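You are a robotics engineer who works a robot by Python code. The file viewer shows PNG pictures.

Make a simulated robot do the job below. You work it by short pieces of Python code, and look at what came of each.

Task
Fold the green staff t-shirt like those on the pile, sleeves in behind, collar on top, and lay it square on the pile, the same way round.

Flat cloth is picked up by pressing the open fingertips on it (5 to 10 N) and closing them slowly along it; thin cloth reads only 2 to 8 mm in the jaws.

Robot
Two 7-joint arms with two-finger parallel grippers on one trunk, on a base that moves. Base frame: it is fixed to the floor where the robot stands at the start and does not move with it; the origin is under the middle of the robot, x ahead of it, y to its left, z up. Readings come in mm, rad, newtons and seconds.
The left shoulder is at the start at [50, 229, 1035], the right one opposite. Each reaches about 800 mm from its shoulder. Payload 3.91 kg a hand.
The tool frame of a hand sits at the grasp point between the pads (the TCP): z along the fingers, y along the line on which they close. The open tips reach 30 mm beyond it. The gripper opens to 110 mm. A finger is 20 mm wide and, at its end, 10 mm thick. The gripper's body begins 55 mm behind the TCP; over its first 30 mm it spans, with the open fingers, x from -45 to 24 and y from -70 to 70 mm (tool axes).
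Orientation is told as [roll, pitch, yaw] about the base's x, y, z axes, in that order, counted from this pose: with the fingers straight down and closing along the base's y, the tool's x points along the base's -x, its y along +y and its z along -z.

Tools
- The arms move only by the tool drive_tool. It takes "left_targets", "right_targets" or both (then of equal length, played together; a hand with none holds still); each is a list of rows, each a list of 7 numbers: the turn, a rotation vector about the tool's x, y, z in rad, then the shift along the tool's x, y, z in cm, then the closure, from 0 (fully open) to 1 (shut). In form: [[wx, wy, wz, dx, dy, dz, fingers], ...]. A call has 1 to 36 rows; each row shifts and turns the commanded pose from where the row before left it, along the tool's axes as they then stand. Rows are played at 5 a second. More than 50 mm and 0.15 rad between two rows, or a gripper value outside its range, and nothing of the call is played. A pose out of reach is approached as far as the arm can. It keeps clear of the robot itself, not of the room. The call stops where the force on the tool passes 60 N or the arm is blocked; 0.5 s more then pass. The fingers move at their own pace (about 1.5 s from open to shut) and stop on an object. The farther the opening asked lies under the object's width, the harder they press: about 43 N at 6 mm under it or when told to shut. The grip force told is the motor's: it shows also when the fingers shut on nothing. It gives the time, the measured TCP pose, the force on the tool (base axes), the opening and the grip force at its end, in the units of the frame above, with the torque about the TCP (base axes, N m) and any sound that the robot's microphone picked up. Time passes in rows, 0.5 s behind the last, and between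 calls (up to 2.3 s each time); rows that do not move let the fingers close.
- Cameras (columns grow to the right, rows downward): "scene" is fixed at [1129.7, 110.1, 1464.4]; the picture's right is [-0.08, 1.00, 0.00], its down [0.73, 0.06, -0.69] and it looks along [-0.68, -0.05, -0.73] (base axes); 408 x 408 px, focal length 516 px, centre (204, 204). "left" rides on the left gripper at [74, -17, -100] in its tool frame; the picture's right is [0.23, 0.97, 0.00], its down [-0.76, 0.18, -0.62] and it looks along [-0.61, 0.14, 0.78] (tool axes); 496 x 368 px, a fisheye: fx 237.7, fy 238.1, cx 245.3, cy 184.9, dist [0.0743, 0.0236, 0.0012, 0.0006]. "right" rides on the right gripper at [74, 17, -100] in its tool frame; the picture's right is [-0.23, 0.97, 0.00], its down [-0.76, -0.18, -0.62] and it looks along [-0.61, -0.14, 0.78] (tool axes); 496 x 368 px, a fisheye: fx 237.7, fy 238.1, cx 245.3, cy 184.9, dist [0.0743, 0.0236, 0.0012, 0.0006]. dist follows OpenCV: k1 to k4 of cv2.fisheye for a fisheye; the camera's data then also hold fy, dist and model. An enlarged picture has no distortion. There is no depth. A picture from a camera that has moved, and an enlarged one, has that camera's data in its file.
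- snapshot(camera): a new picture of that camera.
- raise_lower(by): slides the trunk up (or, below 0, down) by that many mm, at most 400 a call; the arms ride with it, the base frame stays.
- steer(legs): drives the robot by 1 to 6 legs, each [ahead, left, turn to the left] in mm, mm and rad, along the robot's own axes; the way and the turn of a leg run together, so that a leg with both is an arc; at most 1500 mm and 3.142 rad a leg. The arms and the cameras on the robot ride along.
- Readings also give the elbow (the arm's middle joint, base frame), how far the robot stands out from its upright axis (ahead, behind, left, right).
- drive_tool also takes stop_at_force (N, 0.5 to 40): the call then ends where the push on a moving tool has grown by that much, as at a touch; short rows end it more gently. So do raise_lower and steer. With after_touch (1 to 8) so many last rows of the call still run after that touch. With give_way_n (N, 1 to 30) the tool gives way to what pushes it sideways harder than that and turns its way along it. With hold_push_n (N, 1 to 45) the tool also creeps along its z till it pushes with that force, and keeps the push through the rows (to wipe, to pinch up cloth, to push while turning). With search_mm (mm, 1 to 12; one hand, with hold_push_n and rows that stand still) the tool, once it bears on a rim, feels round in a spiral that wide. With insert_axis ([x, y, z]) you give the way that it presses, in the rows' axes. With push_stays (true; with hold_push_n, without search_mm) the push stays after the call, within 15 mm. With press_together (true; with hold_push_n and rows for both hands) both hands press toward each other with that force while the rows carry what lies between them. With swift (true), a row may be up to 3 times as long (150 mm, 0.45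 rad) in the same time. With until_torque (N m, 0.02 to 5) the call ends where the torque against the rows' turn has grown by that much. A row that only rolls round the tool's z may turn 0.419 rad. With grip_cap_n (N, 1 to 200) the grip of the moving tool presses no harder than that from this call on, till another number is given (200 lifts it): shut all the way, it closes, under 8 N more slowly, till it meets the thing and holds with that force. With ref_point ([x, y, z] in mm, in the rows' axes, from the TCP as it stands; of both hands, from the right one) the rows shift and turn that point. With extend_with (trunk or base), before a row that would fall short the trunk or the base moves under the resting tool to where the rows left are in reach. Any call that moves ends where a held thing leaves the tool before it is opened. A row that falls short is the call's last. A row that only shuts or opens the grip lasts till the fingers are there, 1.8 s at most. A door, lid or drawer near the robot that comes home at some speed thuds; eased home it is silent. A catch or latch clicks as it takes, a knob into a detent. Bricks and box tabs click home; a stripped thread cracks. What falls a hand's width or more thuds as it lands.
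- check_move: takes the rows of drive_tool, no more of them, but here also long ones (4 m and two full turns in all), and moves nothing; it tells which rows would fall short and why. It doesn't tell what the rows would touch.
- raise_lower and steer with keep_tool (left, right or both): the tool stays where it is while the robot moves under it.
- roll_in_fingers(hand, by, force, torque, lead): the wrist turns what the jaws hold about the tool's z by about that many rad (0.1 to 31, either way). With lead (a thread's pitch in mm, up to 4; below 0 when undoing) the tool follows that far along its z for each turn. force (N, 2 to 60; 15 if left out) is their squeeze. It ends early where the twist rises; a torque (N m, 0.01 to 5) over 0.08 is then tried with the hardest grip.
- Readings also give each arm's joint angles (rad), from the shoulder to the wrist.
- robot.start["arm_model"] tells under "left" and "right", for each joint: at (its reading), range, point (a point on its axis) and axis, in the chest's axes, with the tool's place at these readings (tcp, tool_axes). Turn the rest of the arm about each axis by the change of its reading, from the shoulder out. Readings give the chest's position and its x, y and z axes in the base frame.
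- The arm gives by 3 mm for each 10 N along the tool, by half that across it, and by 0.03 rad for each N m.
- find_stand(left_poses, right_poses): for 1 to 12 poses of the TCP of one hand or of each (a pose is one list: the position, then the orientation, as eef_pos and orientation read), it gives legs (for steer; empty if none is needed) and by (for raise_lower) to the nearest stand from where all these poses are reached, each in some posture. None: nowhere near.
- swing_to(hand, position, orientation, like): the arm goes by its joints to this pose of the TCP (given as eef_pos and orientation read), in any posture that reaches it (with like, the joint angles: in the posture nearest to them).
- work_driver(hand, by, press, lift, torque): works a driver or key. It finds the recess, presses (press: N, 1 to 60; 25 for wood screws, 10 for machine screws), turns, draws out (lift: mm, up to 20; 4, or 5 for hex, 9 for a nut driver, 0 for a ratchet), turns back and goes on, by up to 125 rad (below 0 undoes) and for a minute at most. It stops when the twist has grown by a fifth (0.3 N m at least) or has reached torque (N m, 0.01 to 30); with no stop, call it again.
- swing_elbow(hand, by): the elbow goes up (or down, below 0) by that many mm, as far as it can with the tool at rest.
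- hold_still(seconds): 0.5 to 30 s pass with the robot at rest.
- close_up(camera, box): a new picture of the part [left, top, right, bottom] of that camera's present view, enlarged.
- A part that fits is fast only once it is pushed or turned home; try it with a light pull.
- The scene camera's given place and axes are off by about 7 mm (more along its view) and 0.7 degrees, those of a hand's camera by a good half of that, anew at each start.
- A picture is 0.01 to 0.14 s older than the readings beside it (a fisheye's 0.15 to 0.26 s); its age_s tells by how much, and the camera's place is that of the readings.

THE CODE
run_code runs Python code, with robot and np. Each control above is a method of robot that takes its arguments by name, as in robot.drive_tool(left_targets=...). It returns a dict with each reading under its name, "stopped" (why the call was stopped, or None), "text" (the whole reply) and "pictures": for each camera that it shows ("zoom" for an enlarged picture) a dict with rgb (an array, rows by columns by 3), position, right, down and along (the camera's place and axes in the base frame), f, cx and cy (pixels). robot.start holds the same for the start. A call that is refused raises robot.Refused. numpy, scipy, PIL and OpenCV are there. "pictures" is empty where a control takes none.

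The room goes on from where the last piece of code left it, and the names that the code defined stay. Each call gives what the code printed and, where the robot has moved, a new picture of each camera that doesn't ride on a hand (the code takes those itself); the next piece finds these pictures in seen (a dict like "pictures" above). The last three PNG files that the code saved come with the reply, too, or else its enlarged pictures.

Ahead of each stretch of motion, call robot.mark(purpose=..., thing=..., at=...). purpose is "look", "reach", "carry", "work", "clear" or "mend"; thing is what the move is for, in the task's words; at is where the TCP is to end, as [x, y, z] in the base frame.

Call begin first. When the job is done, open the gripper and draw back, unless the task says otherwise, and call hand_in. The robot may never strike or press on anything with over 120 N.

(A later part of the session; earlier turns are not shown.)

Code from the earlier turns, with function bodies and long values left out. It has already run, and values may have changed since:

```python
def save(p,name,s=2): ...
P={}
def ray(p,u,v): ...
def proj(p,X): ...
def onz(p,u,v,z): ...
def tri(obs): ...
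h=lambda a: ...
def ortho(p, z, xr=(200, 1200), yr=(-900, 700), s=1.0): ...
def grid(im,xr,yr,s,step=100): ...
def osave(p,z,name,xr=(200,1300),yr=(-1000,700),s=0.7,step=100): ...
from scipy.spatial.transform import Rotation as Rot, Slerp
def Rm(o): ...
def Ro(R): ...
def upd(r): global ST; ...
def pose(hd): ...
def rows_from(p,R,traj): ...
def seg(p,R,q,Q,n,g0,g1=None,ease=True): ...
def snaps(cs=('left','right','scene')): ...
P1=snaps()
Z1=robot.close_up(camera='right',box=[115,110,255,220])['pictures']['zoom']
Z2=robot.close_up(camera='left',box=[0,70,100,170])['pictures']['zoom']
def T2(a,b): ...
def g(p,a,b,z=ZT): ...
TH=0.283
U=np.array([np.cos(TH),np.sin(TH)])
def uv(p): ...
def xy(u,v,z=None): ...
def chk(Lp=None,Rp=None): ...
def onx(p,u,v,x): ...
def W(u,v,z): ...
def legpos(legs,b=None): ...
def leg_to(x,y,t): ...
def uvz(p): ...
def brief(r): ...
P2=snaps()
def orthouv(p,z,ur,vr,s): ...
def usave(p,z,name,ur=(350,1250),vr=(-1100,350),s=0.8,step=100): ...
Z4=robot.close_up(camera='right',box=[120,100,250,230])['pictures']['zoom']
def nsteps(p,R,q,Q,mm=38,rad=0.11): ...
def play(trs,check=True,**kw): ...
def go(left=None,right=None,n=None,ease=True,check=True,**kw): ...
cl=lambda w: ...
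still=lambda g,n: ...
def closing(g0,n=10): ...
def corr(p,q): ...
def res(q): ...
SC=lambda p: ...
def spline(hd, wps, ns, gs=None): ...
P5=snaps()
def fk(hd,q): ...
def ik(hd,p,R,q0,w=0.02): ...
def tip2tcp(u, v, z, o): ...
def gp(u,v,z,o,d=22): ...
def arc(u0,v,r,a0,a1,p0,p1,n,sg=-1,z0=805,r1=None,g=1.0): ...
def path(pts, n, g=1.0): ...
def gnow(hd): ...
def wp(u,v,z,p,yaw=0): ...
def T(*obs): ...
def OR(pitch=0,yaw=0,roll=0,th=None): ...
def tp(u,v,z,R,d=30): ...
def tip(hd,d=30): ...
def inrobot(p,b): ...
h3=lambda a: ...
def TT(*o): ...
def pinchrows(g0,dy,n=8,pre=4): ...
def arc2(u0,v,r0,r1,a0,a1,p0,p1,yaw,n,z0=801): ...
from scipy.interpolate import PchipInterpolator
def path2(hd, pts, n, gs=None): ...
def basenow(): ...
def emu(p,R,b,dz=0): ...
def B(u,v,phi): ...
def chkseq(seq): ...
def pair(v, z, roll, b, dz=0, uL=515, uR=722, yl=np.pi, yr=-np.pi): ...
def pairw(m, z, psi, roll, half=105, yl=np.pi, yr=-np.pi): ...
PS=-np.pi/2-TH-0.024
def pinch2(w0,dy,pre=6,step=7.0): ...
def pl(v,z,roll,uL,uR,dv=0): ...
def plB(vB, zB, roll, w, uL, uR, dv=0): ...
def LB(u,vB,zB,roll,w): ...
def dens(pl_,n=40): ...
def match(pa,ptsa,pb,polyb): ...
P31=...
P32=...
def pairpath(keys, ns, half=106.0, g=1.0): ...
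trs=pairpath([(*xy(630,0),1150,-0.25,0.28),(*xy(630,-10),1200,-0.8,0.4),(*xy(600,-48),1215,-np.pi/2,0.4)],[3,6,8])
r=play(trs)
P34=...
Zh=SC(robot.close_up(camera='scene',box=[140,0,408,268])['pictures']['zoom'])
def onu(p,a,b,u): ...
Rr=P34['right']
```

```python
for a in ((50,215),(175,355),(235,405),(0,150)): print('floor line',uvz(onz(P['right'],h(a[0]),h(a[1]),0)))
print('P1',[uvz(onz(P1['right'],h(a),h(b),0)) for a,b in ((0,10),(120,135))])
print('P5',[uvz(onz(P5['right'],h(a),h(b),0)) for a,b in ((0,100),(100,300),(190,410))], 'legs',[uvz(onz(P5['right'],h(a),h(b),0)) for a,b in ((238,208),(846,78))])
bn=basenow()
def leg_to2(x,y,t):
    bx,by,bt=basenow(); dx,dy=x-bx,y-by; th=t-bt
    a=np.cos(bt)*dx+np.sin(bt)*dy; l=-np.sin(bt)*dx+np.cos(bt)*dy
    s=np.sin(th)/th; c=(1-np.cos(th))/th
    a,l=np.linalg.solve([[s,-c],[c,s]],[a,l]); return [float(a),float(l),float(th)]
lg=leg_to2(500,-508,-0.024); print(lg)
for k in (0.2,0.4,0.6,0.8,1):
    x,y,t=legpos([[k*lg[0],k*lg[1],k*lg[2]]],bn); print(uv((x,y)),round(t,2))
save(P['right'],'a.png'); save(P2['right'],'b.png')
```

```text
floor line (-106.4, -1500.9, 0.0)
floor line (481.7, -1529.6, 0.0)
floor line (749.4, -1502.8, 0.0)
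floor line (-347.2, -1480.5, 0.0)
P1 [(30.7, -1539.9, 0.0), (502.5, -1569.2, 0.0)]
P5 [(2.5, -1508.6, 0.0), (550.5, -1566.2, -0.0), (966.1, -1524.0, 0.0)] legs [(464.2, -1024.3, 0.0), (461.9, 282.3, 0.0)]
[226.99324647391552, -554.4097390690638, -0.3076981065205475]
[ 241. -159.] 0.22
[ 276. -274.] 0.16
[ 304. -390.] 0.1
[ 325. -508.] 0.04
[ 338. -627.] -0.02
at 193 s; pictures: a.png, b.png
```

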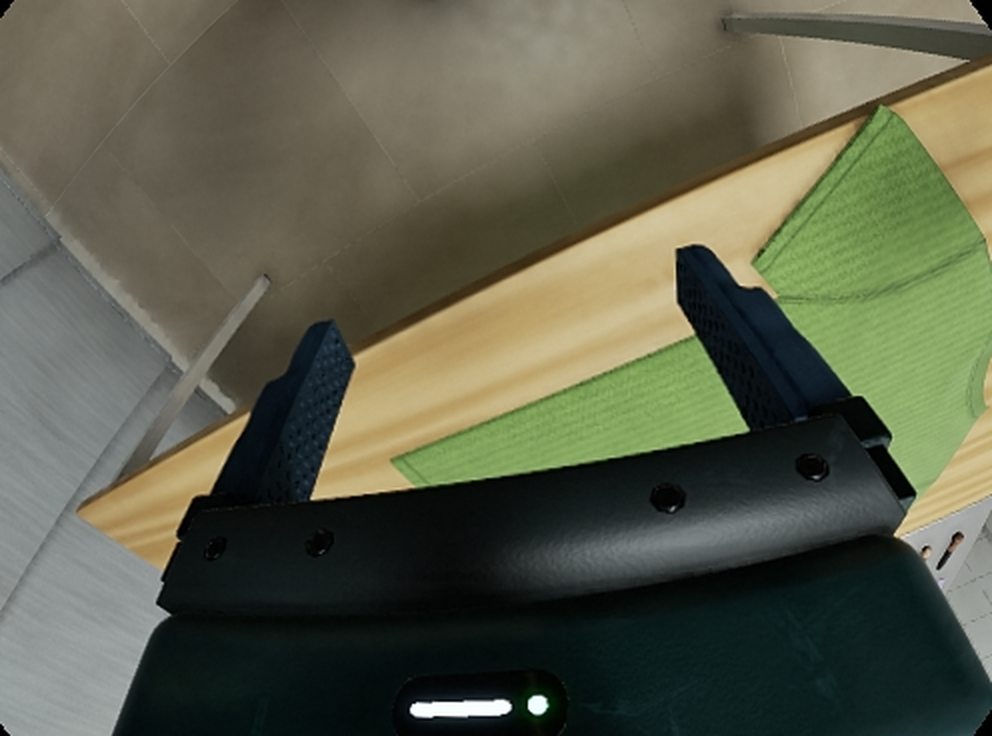

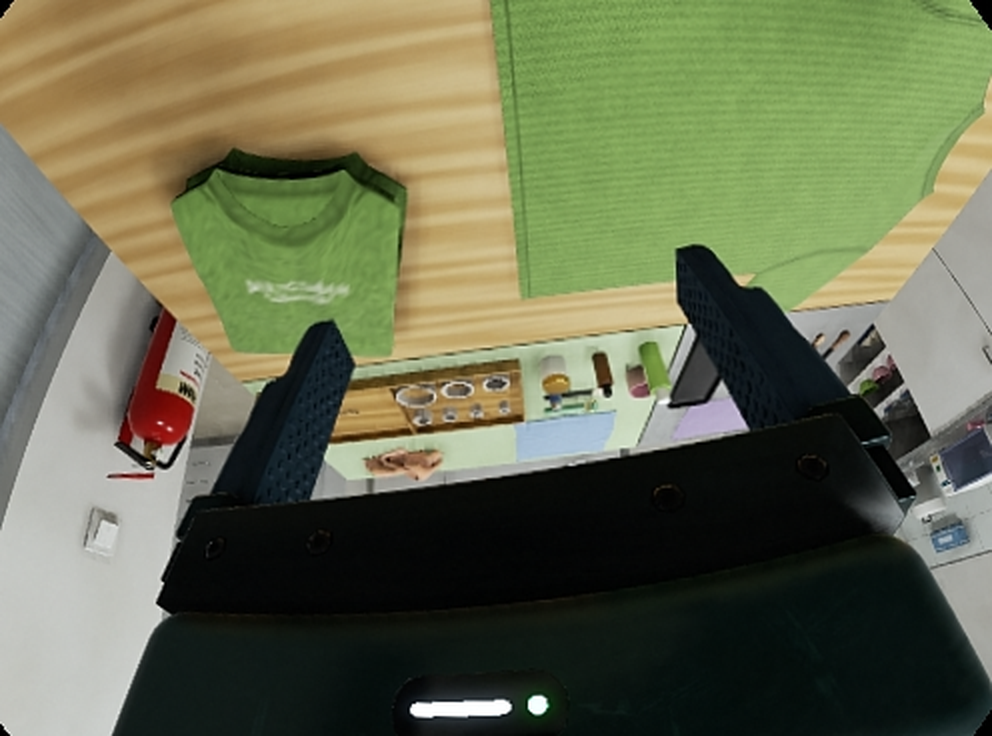

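```python
r=upd(robot.steer(legs=[lg])); brief(r)
P35=snaps(); save(P35['left'],'a.png'); save(P35['right'],'b.png')
def orthoxy(p,z,name,xr=(800,1350),yr=(-760,-280),s=1.8,step=50): osave(p,z,name,xr=xr,yr=yr,s=s,step=step)
orthoxy(P35['right'],848,'c.png')
print(basenow())
```

```text
t 200.5 stopped: stopped in leg 1: the robot was blocked (the scanner: something stands in the base's way); the commanded pose is now the measured one
left uvz (705.5, -344.9, 1241.6) xy [773.7, -134.2] [-0.396, 0.0, 1.674] F [-0.1, -0.9, 0.5] w 6.7 gf 30.9 elb (576.8, -75.9, 1269.2)
right uvz (668.0, -553.6, 1242.2) xy [796.0, -345.1] [-0.398, -0.002, 1.679] F [1.0, 0.1, -1.3] w 6.8 gf 36.5 elb (397.5, -738.5, 1305.0)
base [398.7, -277.7, 0.106] [ 305. -378.] chest [396.5, -278.9, 1034.5] out [420.0, 300.0, 410.0, 410.0]
> stops so far: 1
> stopped in leg 1: the robot was blocked (the scanner: something stands in the base's way); the commanded pose is now the measured one
(396.5, -278.9, np.float64(0.10569873015563483))
at 200 s; pictures: scene, a.png, b.png, c.png
```

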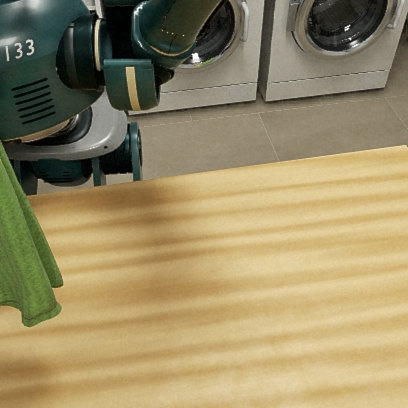

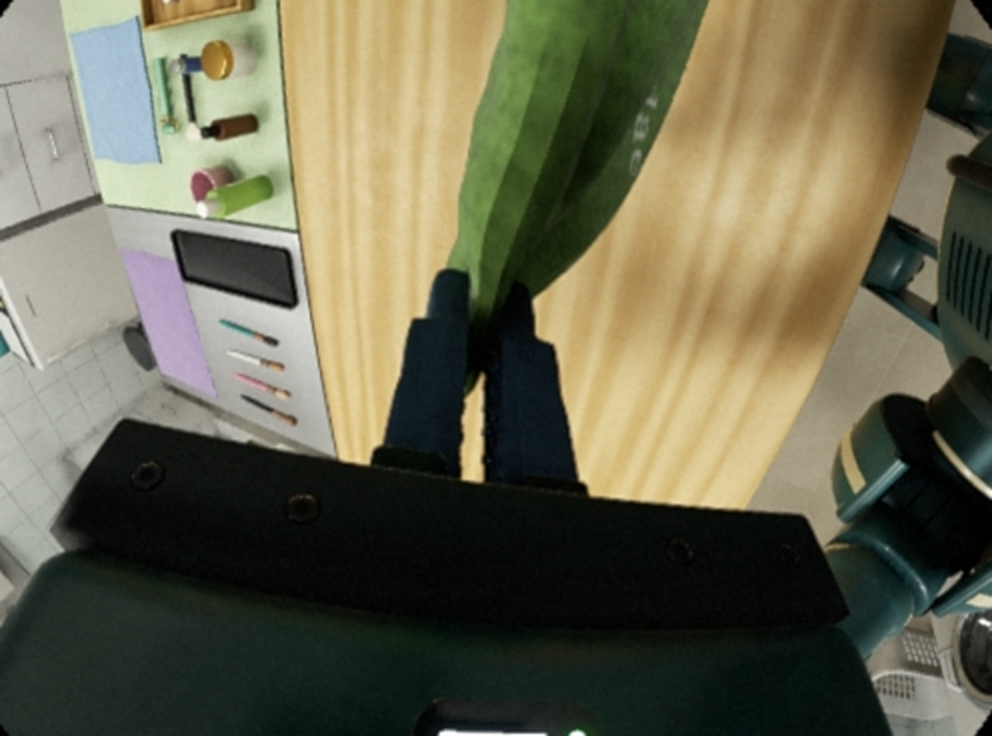

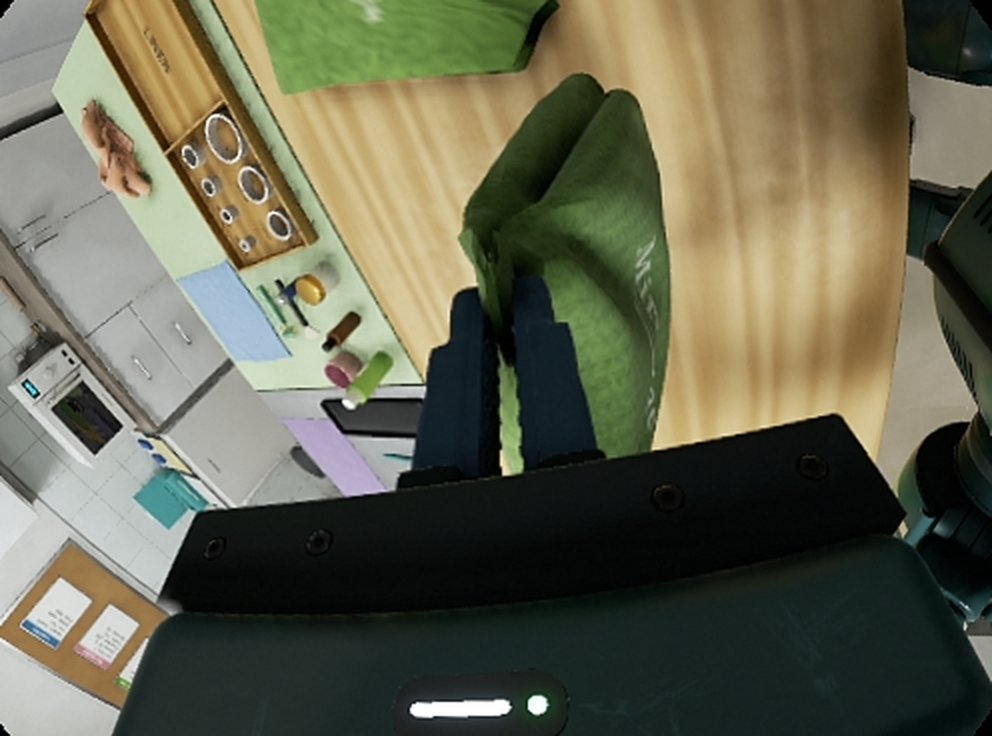

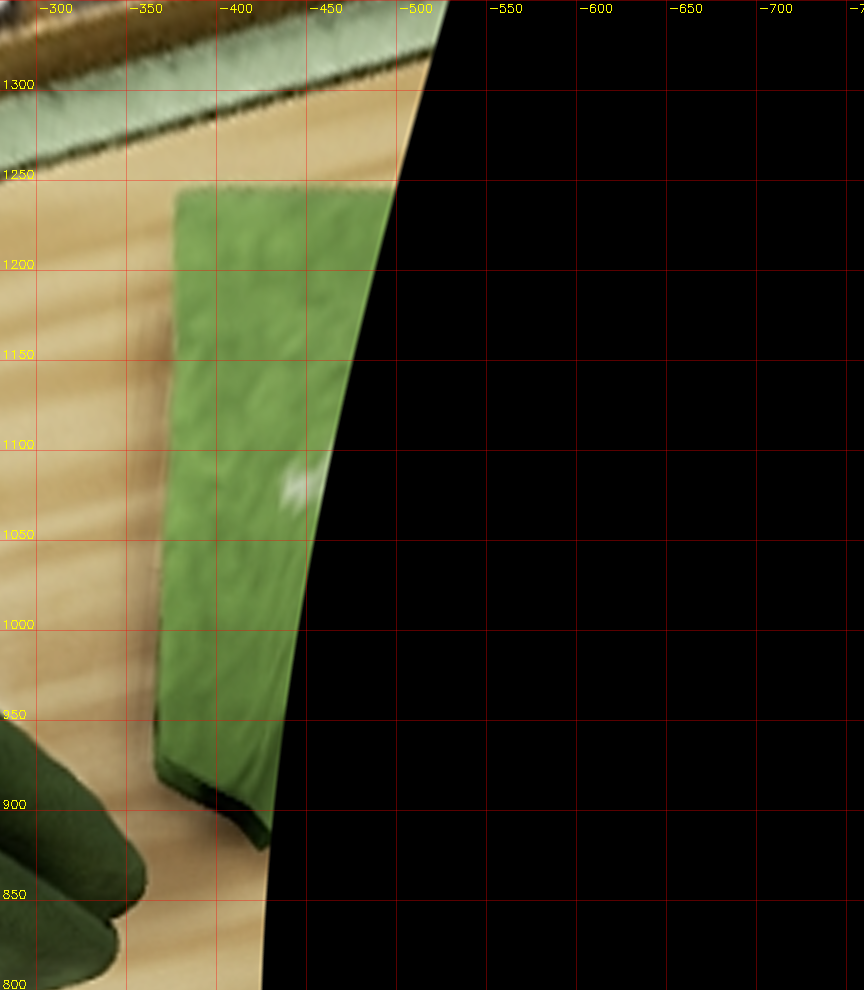

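```python
def TX(*obs): return tri([(p,h(a),h(b)) for p,a,b in obs])
R35=P35['right']
print('farL',TX((Z1,849,728),(Z2,681,807),(Z4,617,605),(R35,282,93)))
print('farL right cam only',TX((Z1,849,728),(Z4,617,605),(R35,282,93)))
print('shL',TX((Z1,754,380),(Z2,400,428),(Z4,632,68),(R35,519,71)),TX((Z1,754,380),(Z4,632,68),(R35,519,71)))
print('table edge',[uvz(onz(R35,h(a),h(b),800)) for a,b in ((905,10),(908,200),(880,440),(222,30),(330,262),(420,380))])
print('table edge L',[uvz(onz(P35['left'],h(a),h(b),800)) for a,b in ((945,30),(865,280),(760,485),(282,30),(305,300),(333,445))])
for vb in (-680,-710):
  for tt in (0.55,0.65,0.75):
    b3=(*xy(296,vb),basenow()[2])
    s2=[(b3,0,*pairw((870,-505),1215,PS,0.4)),(b3,0,*pairw((950,-508),1130,PS,0.4)),(b3,0,*pairw((1100,-512),990,PS,0.4)),(b3,0,*pairw((1230,-516),878,PS,tt))]
    print(vb,tt,chkseq(s2)[:200])
```

```text
farL (array([1250., -376.,  853.]), [3.8, 7.4, 2.3, 8.8])
farL right cam only (array([1227. , -376.7,  866.9]), [2.5, 3.2, 5.1])
shL (array([ 929.3, -364.7,  861. ]), [3.5, 12.0, 2.4, 10.5]) (array([ 914.2, -366.7,  876.7]), [2.3, 0.9, 2.9])
table edge [(426.1, -569.5, 800.0), (430.2, -385.6, 800.0), (432.3, -22.6, 800.0), (1185.0, -849.5, 800.0), (1230.3, -455.3, 800.0), (1186.2, -187.7, 800.0)]
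table edge L [(443.2, -532.9, 800.0), (437.1, -272.8, 800.0), (439.7, 48.2, 800.0), (1199.0, -472.3, 800.0), (1205.8, -53.8, 800.0), (1198.5, 278.6, 800.0)]
-680 0.55 left hand would fall short: row 4 (row 4: the arm is stretched; short by 20.0 mm and 0.017 rad; no clear posture reaches the last pose from here; it does with the base 100.0 mm ahead and 0.0 to the le
-680 0.65 every row is in reach
-680 0.75 every row is in reach
-710 0.55 every row is in reach
-710 0.65 every row is in reach
-710 0.75 every row is in reach
at 200 s; pictures: scene
```

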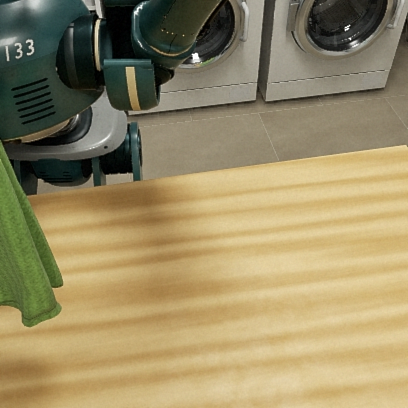

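```python
bn=basenow(); x,y=xy(294,-700); dx,dy=x-bn[0],y-bn[1]
lg=[float(np.cos(bn[2])*dx+np.sin(bn[2])*dy),float(-np.sin(bn[2])*dx+np.cos(bn[2])*dy),0.0]; print(lg)
r=upd(robot.steer(legs=[lg])); brief(r)
P36=snaps(); save(P36['left'],'a.png'); save(P36['right'],'b.png')
orthoxy(P36['right'],848,'c.png')
print(basenow())
```

```text
[47.99004265517085, -317.99735071750683, 0.0]
t 203.9 stopped: None
left uvz (697.4, -663.8, 1241.6) xy [855.0, -442.7] [-0.396, 0.0, 1.674] F [-0.1, -0.5, 0.0] w 6.7 gf 30.9 elb (568.2, -395.2, 1269.0)
right uvz (659.7, -872.5, 1242.2) xy [877.1, -653.6] [-0.398, -0.002, 1.679] F [0.9, 0.2, -1.5] w 6.8 gf 36.9 elb (389.1, -1057.7, 1304.9)
base [480.1, -587.2, 0.103] [ 297. -698.] chest [477.7, -587.2, 1034.5] out [420.0, 300.0, 410.0, 410.0]
> stops so far: 1
(477.7, -587.2, np.float64(0.10569873015563483))
at 204 s; pictures: scene, a.png, b.png, c.png
```

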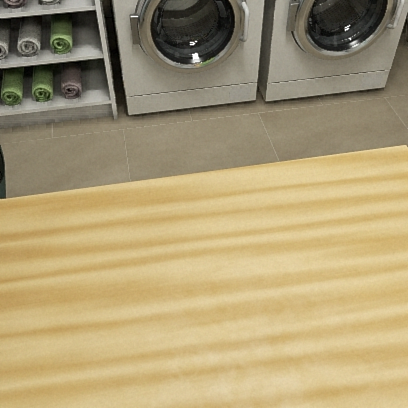

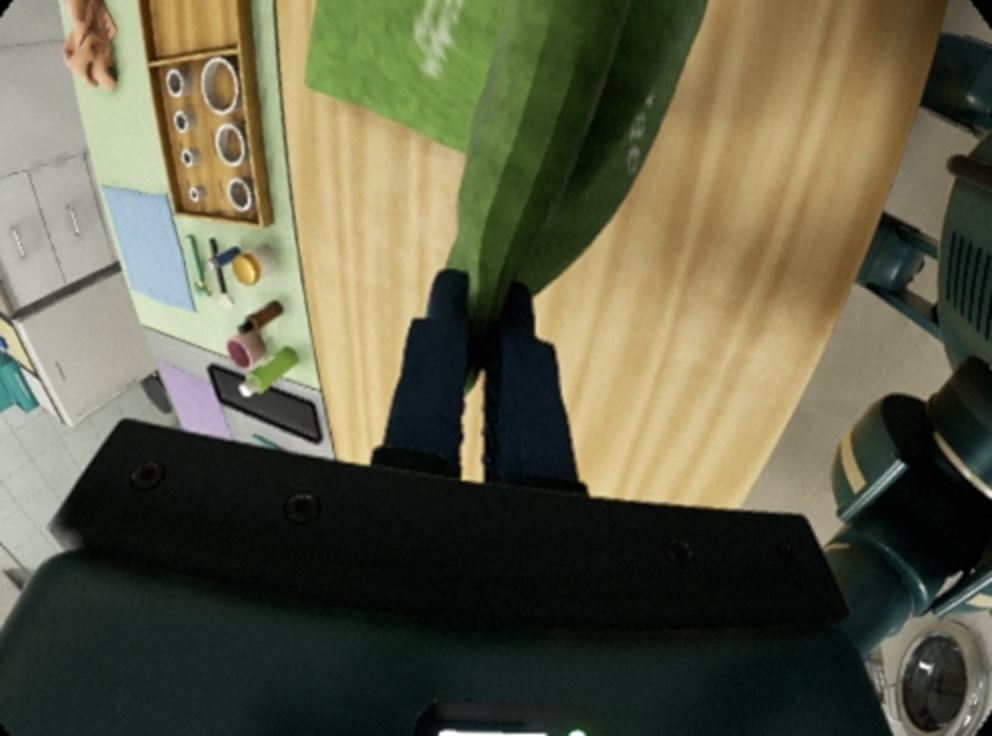

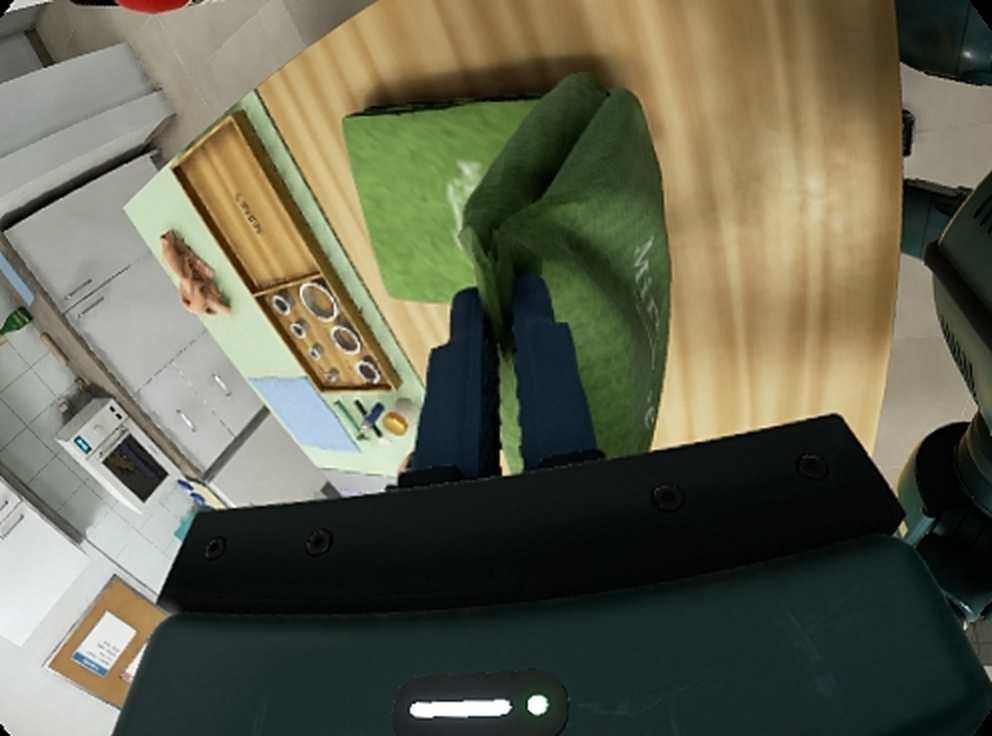

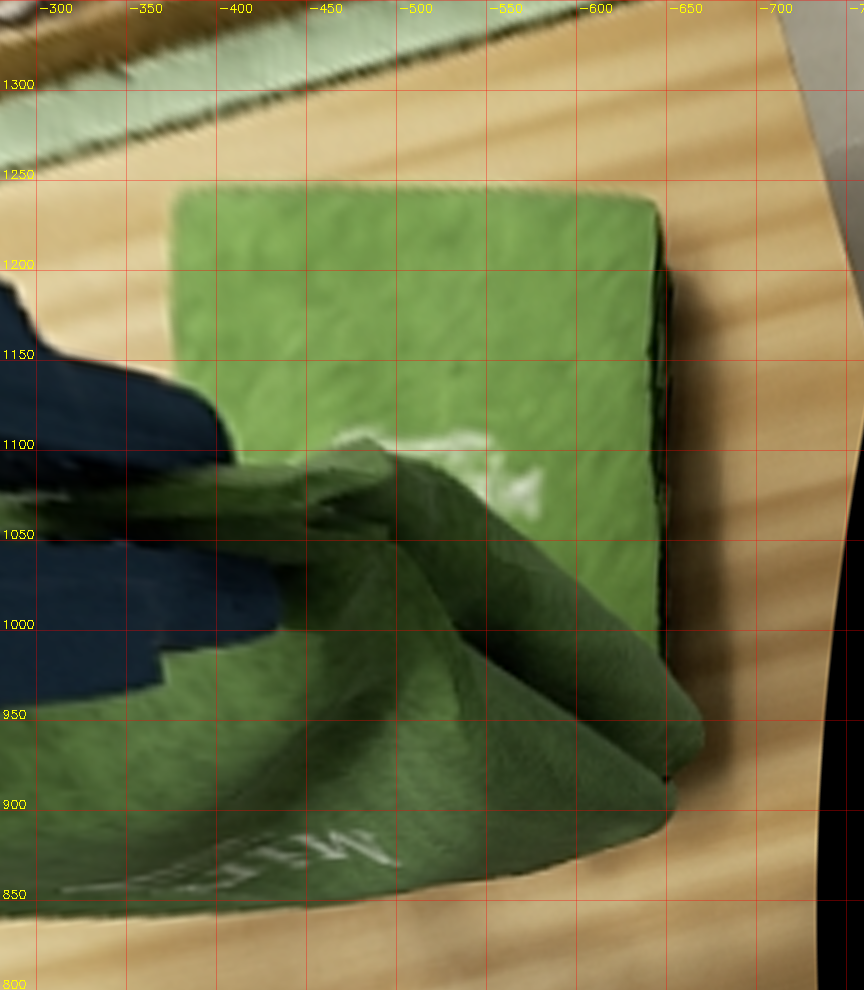

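```python
orthoxy(P36['left'],848,'a.png')
R36=P36['right']; L36=P36['left']
print('farL',TX((R35,282,93),(R36,390,299)),TX((R35,282,93),(R36,390,299),(L36,305,86)))
print('farL left',onz(L36,h(305),h(86),848).round(0),'farR',onz(R36,h(343),h(118),848).round(0))
print('table edges R',[uvz(onz(R36,h(a),h(b),798)) for a,b in ((897,10),(901,200),(873,440),(258,90),(340,232),(410,375))])
print('table edges L',[uvz(onz(L36,h(a),h(b),798)) for a,b in ((940,30),(858,280),(752,490),(277,30),(302,300),(333,445))])
```

```text
farL (array([1234.9, -380.4,  856.8]), [0.3, 0.3]) (array([1241.6, -380.4,  858.1]), [5.9, 5.9, 11.6])
farL left [1266. -377.  848.] farR [1236. -644.  848.]
table edges R [(424.1, -889.7, 798.0), (428.6, -704.8, 798.0), (433.7, -339.8, 798.0), (1171.6, -1065.8, 798.0), (1165.3, -816.5, 798.0), (1197.0, -518.8, 798.0)]
table edges L [(439.2, -851.0, 798.0), (436.1, -589.2, 798.0), (438.1, -256.0, 798.0), (1202.6, -792.6, 798.0), (1207.2, -370.2, 798.0), (1192.8, -38.2, 798.0)]
at 204 s; pictures: a.png
```

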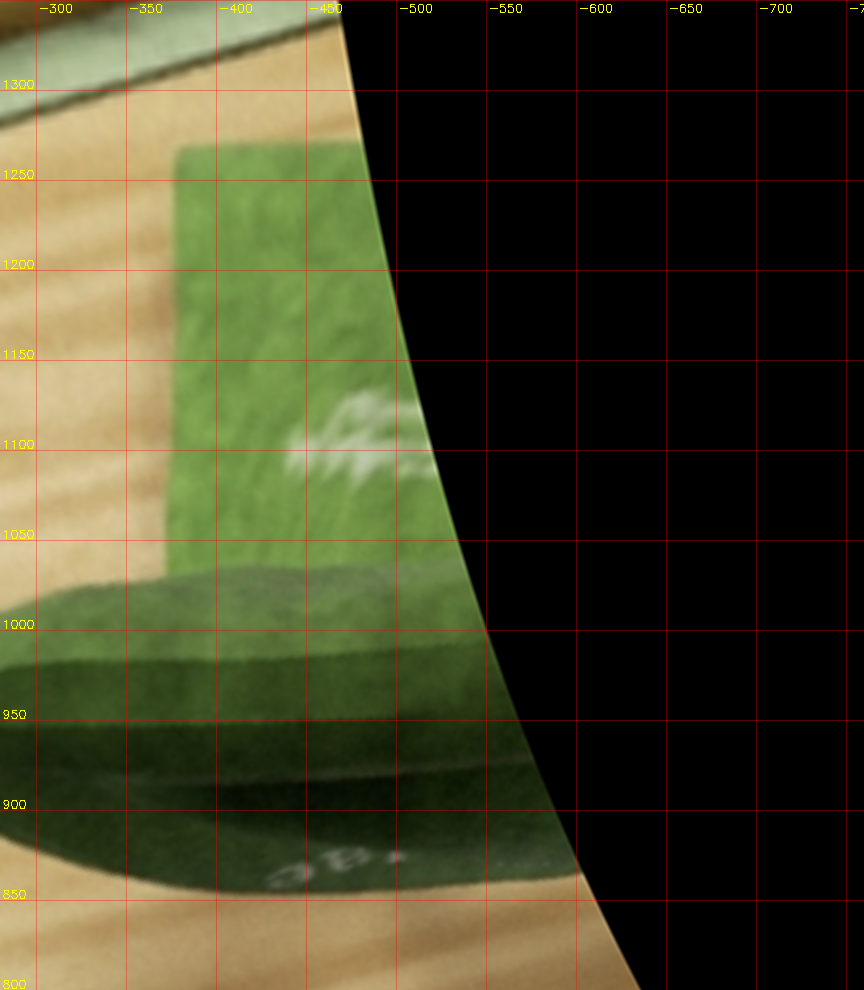

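```python
PS=-np.pi/2-TH-0.015
robot.mark(purpose='carry',thing='green staff t-shirt on to the pile',at=[1217,-510,900])
trs=pairpath([(878,-507,1208,PS,0.35),(896,-506,1180,PS,0.3),(940,-507,1142,PS,0.3),(1010,-507,1078,PS,0.3)],[6,3,4,5])
r=play(trs)
if r:
  P37=snaps(('left','right')); save(P37['left'],'a.png'); save(P37['right'],'b.png'); orthoxy(P37['right'],860,'c.png')
```

```text
t 208.4 stopped: None
left uvz (850.5, -665.5, 1106.4) xy [1002.5, -401.5] [-0.302, -0.004, 1.555] F [-0.1, -0.6, 0.4] w 6.7 gf 30.8 elb (635.8, -410.0, 1202.0)
right uvz (788.6, -868.4, 1106.5) xy [999.7, -613.7] [-0.299, 0.002, 1.558] F [0.7, 0.1, -1.1] w 6.8 gf 36.6 elb (492.7, -1027.4, 1262.0)
base [480.2, -587.5, 0.103] [ 297. -698.] chest [477.4, -587.7, 1034.5] out [580.0, 300.0, 410.0, 360.0]
> left joints allow a turn about the tool's z of: [2.094, -4.189]
> right joints allow a turn about the tool's z of: [0.698, -5.585]
> stops so far: 1
at 209 s; pictures: scene, a.png, b.png, c.png
```

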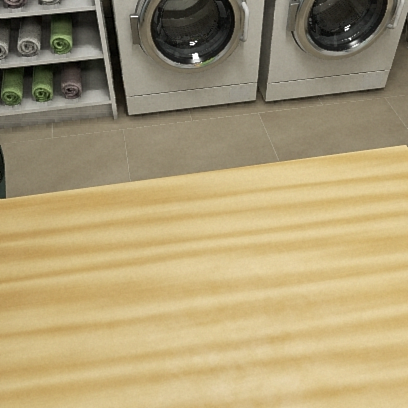

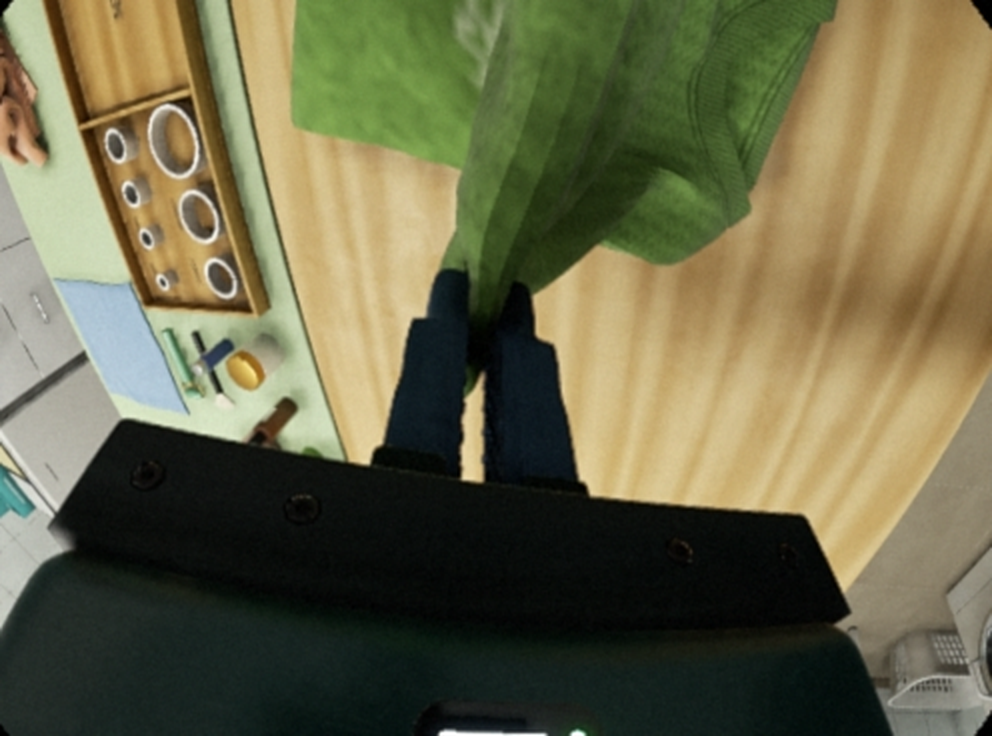

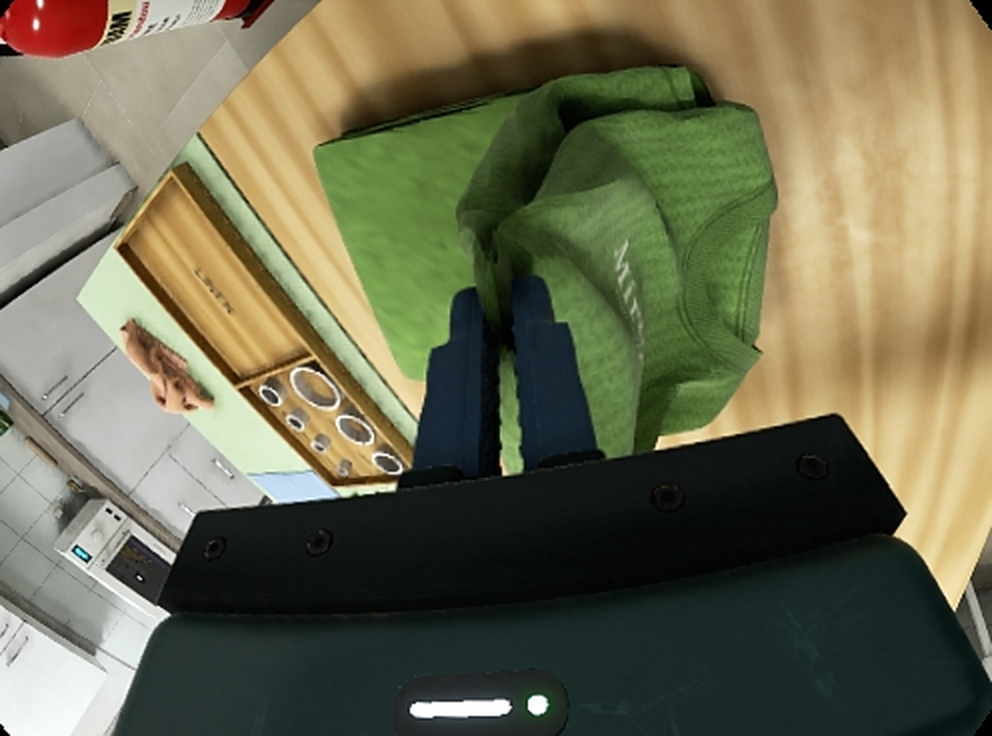

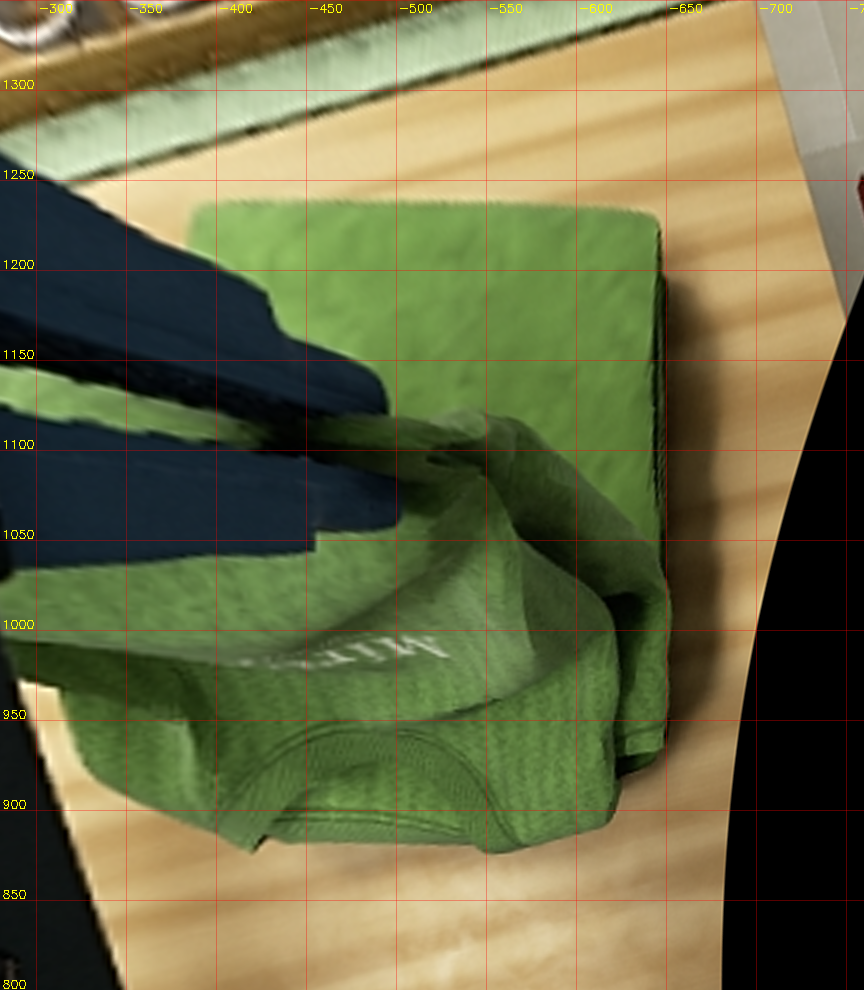

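```python
import inspect
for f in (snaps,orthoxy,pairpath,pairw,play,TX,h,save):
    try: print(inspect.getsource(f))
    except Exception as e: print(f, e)
P38=snaps(('left','right'))
print(type(P38), P38.keys() if hasattr(P38,'keys') else None)
print(pose('left'),pose('right'))
```

```text
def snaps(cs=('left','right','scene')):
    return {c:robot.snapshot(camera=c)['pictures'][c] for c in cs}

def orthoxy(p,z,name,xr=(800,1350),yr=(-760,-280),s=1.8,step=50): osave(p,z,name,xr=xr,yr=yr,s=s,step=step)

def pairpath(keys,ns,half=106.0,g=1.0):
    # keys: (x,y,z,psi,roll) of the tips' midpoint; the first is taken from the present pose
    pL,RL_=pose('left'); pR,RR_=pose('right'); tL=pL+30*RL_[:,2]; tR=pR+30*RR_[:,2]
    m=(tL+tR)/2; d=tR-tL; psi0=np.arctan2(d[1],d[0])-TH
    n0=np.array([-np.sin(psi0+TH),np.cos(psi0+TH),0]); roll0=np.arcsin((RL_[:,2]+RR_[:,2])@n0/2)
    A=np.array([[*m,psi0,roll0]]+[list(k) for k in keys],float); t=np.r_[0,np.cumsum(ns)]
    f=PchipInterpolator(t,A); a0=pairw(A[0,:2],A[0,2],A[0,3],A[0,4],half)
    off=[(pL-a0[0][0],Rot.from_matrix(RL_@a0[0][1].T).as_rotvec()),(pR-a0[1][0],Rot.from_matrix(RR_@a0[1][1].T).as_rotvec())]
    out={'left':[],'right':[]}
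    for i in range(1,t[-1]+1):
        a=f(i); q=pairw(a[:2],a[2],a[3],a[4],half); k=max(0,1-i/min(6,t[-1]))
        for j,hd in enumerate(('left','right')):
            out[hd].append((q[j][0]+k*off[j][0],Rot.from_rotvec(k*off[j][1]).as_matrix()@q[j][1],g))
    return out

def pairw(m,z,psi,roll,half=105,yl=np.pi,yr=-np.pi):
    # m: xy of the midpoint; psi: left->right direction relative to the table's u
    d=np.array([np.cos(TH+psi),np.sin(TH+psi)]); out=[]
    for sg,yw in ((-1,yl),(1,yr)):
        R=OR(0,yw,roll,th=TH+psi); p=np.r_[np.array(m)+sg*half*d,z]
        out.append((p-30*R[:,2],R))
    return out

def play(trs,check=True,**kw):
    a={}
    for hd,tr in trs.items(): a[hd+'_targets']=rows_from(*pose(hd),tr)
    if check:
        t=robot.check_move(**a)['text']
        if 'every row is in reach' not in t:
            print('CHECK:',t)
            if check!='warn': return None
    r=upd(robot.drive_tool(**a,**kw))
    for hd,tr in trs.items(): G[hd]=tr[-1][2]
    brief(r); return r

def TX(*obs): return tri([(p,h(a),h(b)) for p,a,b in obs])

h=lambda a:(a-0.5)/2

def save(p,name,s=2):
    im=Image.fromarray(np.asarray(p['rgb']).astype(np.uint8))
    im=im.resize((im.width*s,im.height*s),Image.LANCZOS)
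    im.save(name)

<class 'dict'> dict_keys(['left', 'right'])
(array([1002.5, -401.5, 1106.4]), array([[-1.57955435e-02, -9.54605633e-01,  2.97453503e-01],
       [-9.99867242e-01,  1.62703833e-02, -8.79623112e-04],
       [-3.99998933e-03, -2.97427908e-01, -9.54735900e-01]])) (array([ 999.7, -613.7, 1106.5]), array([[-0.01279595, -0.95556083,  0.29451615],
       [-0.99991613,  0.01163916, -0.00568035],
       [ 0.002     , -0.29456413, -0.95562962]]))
at 210 s; pictures: none, as the robot has not moved
```

```python
save(P38['left'],'l.png'); save(P38['right'],'r.png')
for c in P38: print(c,P38[c]['position'],P38[c]['along'])
```

```text
left [ 987.4 -475.  1206.5] [ 0.1062  0.6085 -0.7864]
right [ 951.1 -685.8 1197. ] [ 0.3738  0.6015 -0.706 ]
at 210 s; pictures: l.png, r.png
```

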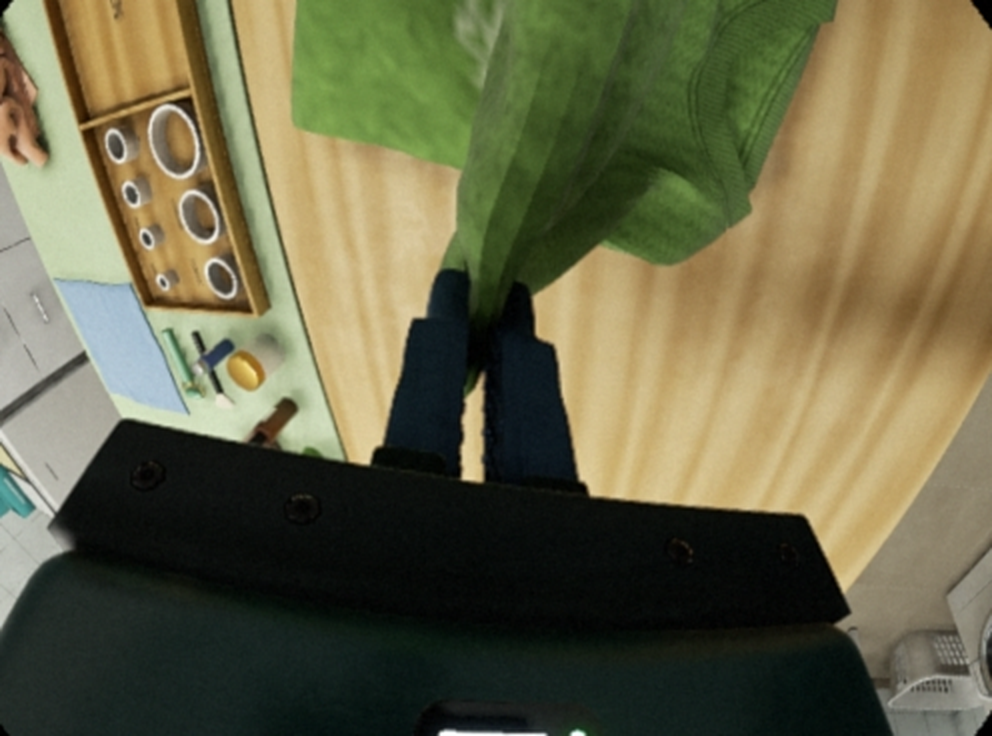

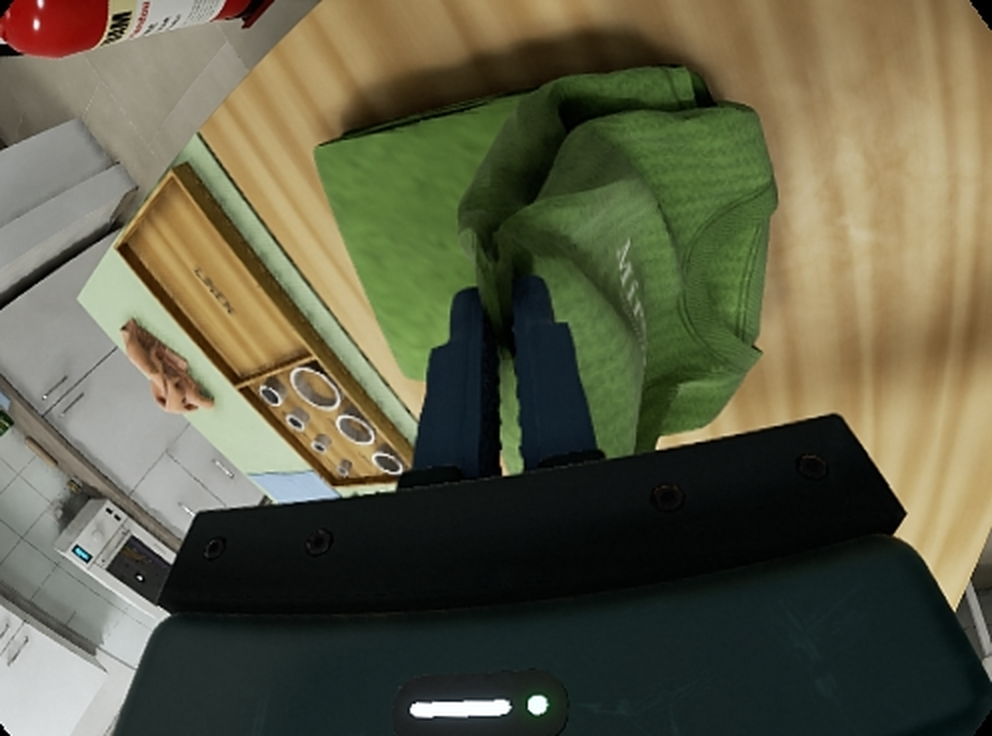

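```python
L,R_=P38['left'],P38['right']
print('left tip',TX((L,750,211),(R_,761,351)))
print('right tip',TX((L,835,19),(R_,777,202)))
print('pile far-left corner',TX((L,294,126),(R_,400,378)))
for nm,p,a,b in [('L lshoulder',L,672,265),('L pile far-left',L,294,126),('L pile left edge',L,455,167),('R pile far-right',R_,316,148),('R hem corner',R_,688,66),('R rshoulder',R_,755,110),('R pile r edge',R_,520,97)]:
    print(nm,[np.round(onz(p,h(a),h(b),z),0) for z in (850,870,890)])
orthoxy(L,870,'ol.png'); orthoxy(R_,870,'or.png')
```

```text
left tip (array([ 880.1, -414.6,  849.3]), [5.1, 5.1])
right tip (array([ 880.9, -553.1,  857.4]), [5.7, 5.7])
pile far-left corner (array([1255.5, -376.8,  850.2]), [3.5, 3.5])
L lshoulder [array([ 922., -355.,  850.]), array([ 926., -362.,  870.]), array([ 930., -369.,  890.])]
L pile far-left [array([1260., -377.,  850.]), array([1245., -382.,  870.]), array([1229., -388.,  890.])]
L pile left edge [array([1106., -375.,  850.]), array([1099., -381.,  870.]), array([1092., -386.,  890.])]
R pile far-right [array([1234., -643.,  850.]), array([1218., -645.,  870.]), array([1201., -648.,  890.])]
R hem corner [array([ 932., -647.,  850.]), array([ 933., -650.,  870.]), array([ 934., -652.,  890.])]
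R rshoulder [array([ 890., -615.,  850.]), array([ 894., -619.,  870.]), array([ 897., -623.,  890.])]
R pile r edge [array([1048., -643.,  850.]), array([1042., -645.,  870.]), array([1037., -648.,  890.])]
at 210 s; pictures: ol.png, or.png
```

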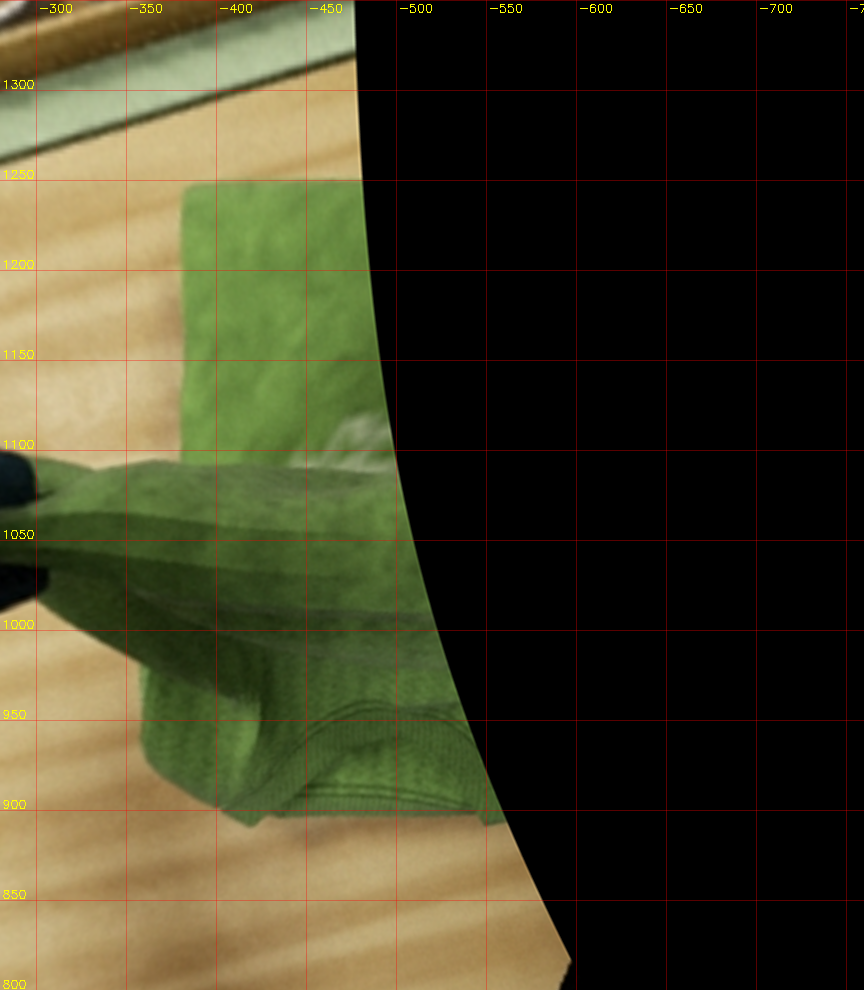

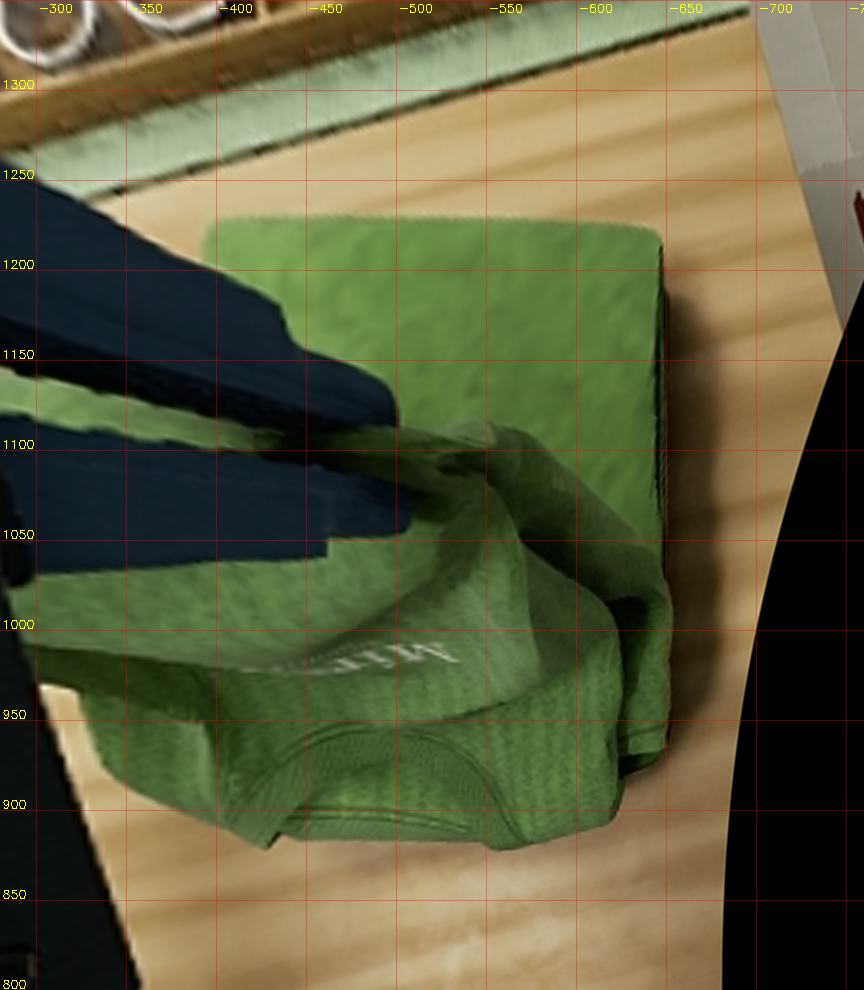

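```python
usave(P31['scene'],815,'a.png',ur=(400,950),vr=(-300,300),s=1.5,step=50)
usave(P32['scene'],815,'b.png',ur=(400,950),vr=(-300,300),s=1.5,step=50)
save(P36['right'],'c.png')
```

```text
at 210 s; pictures: a.png, b.png, c.png
```

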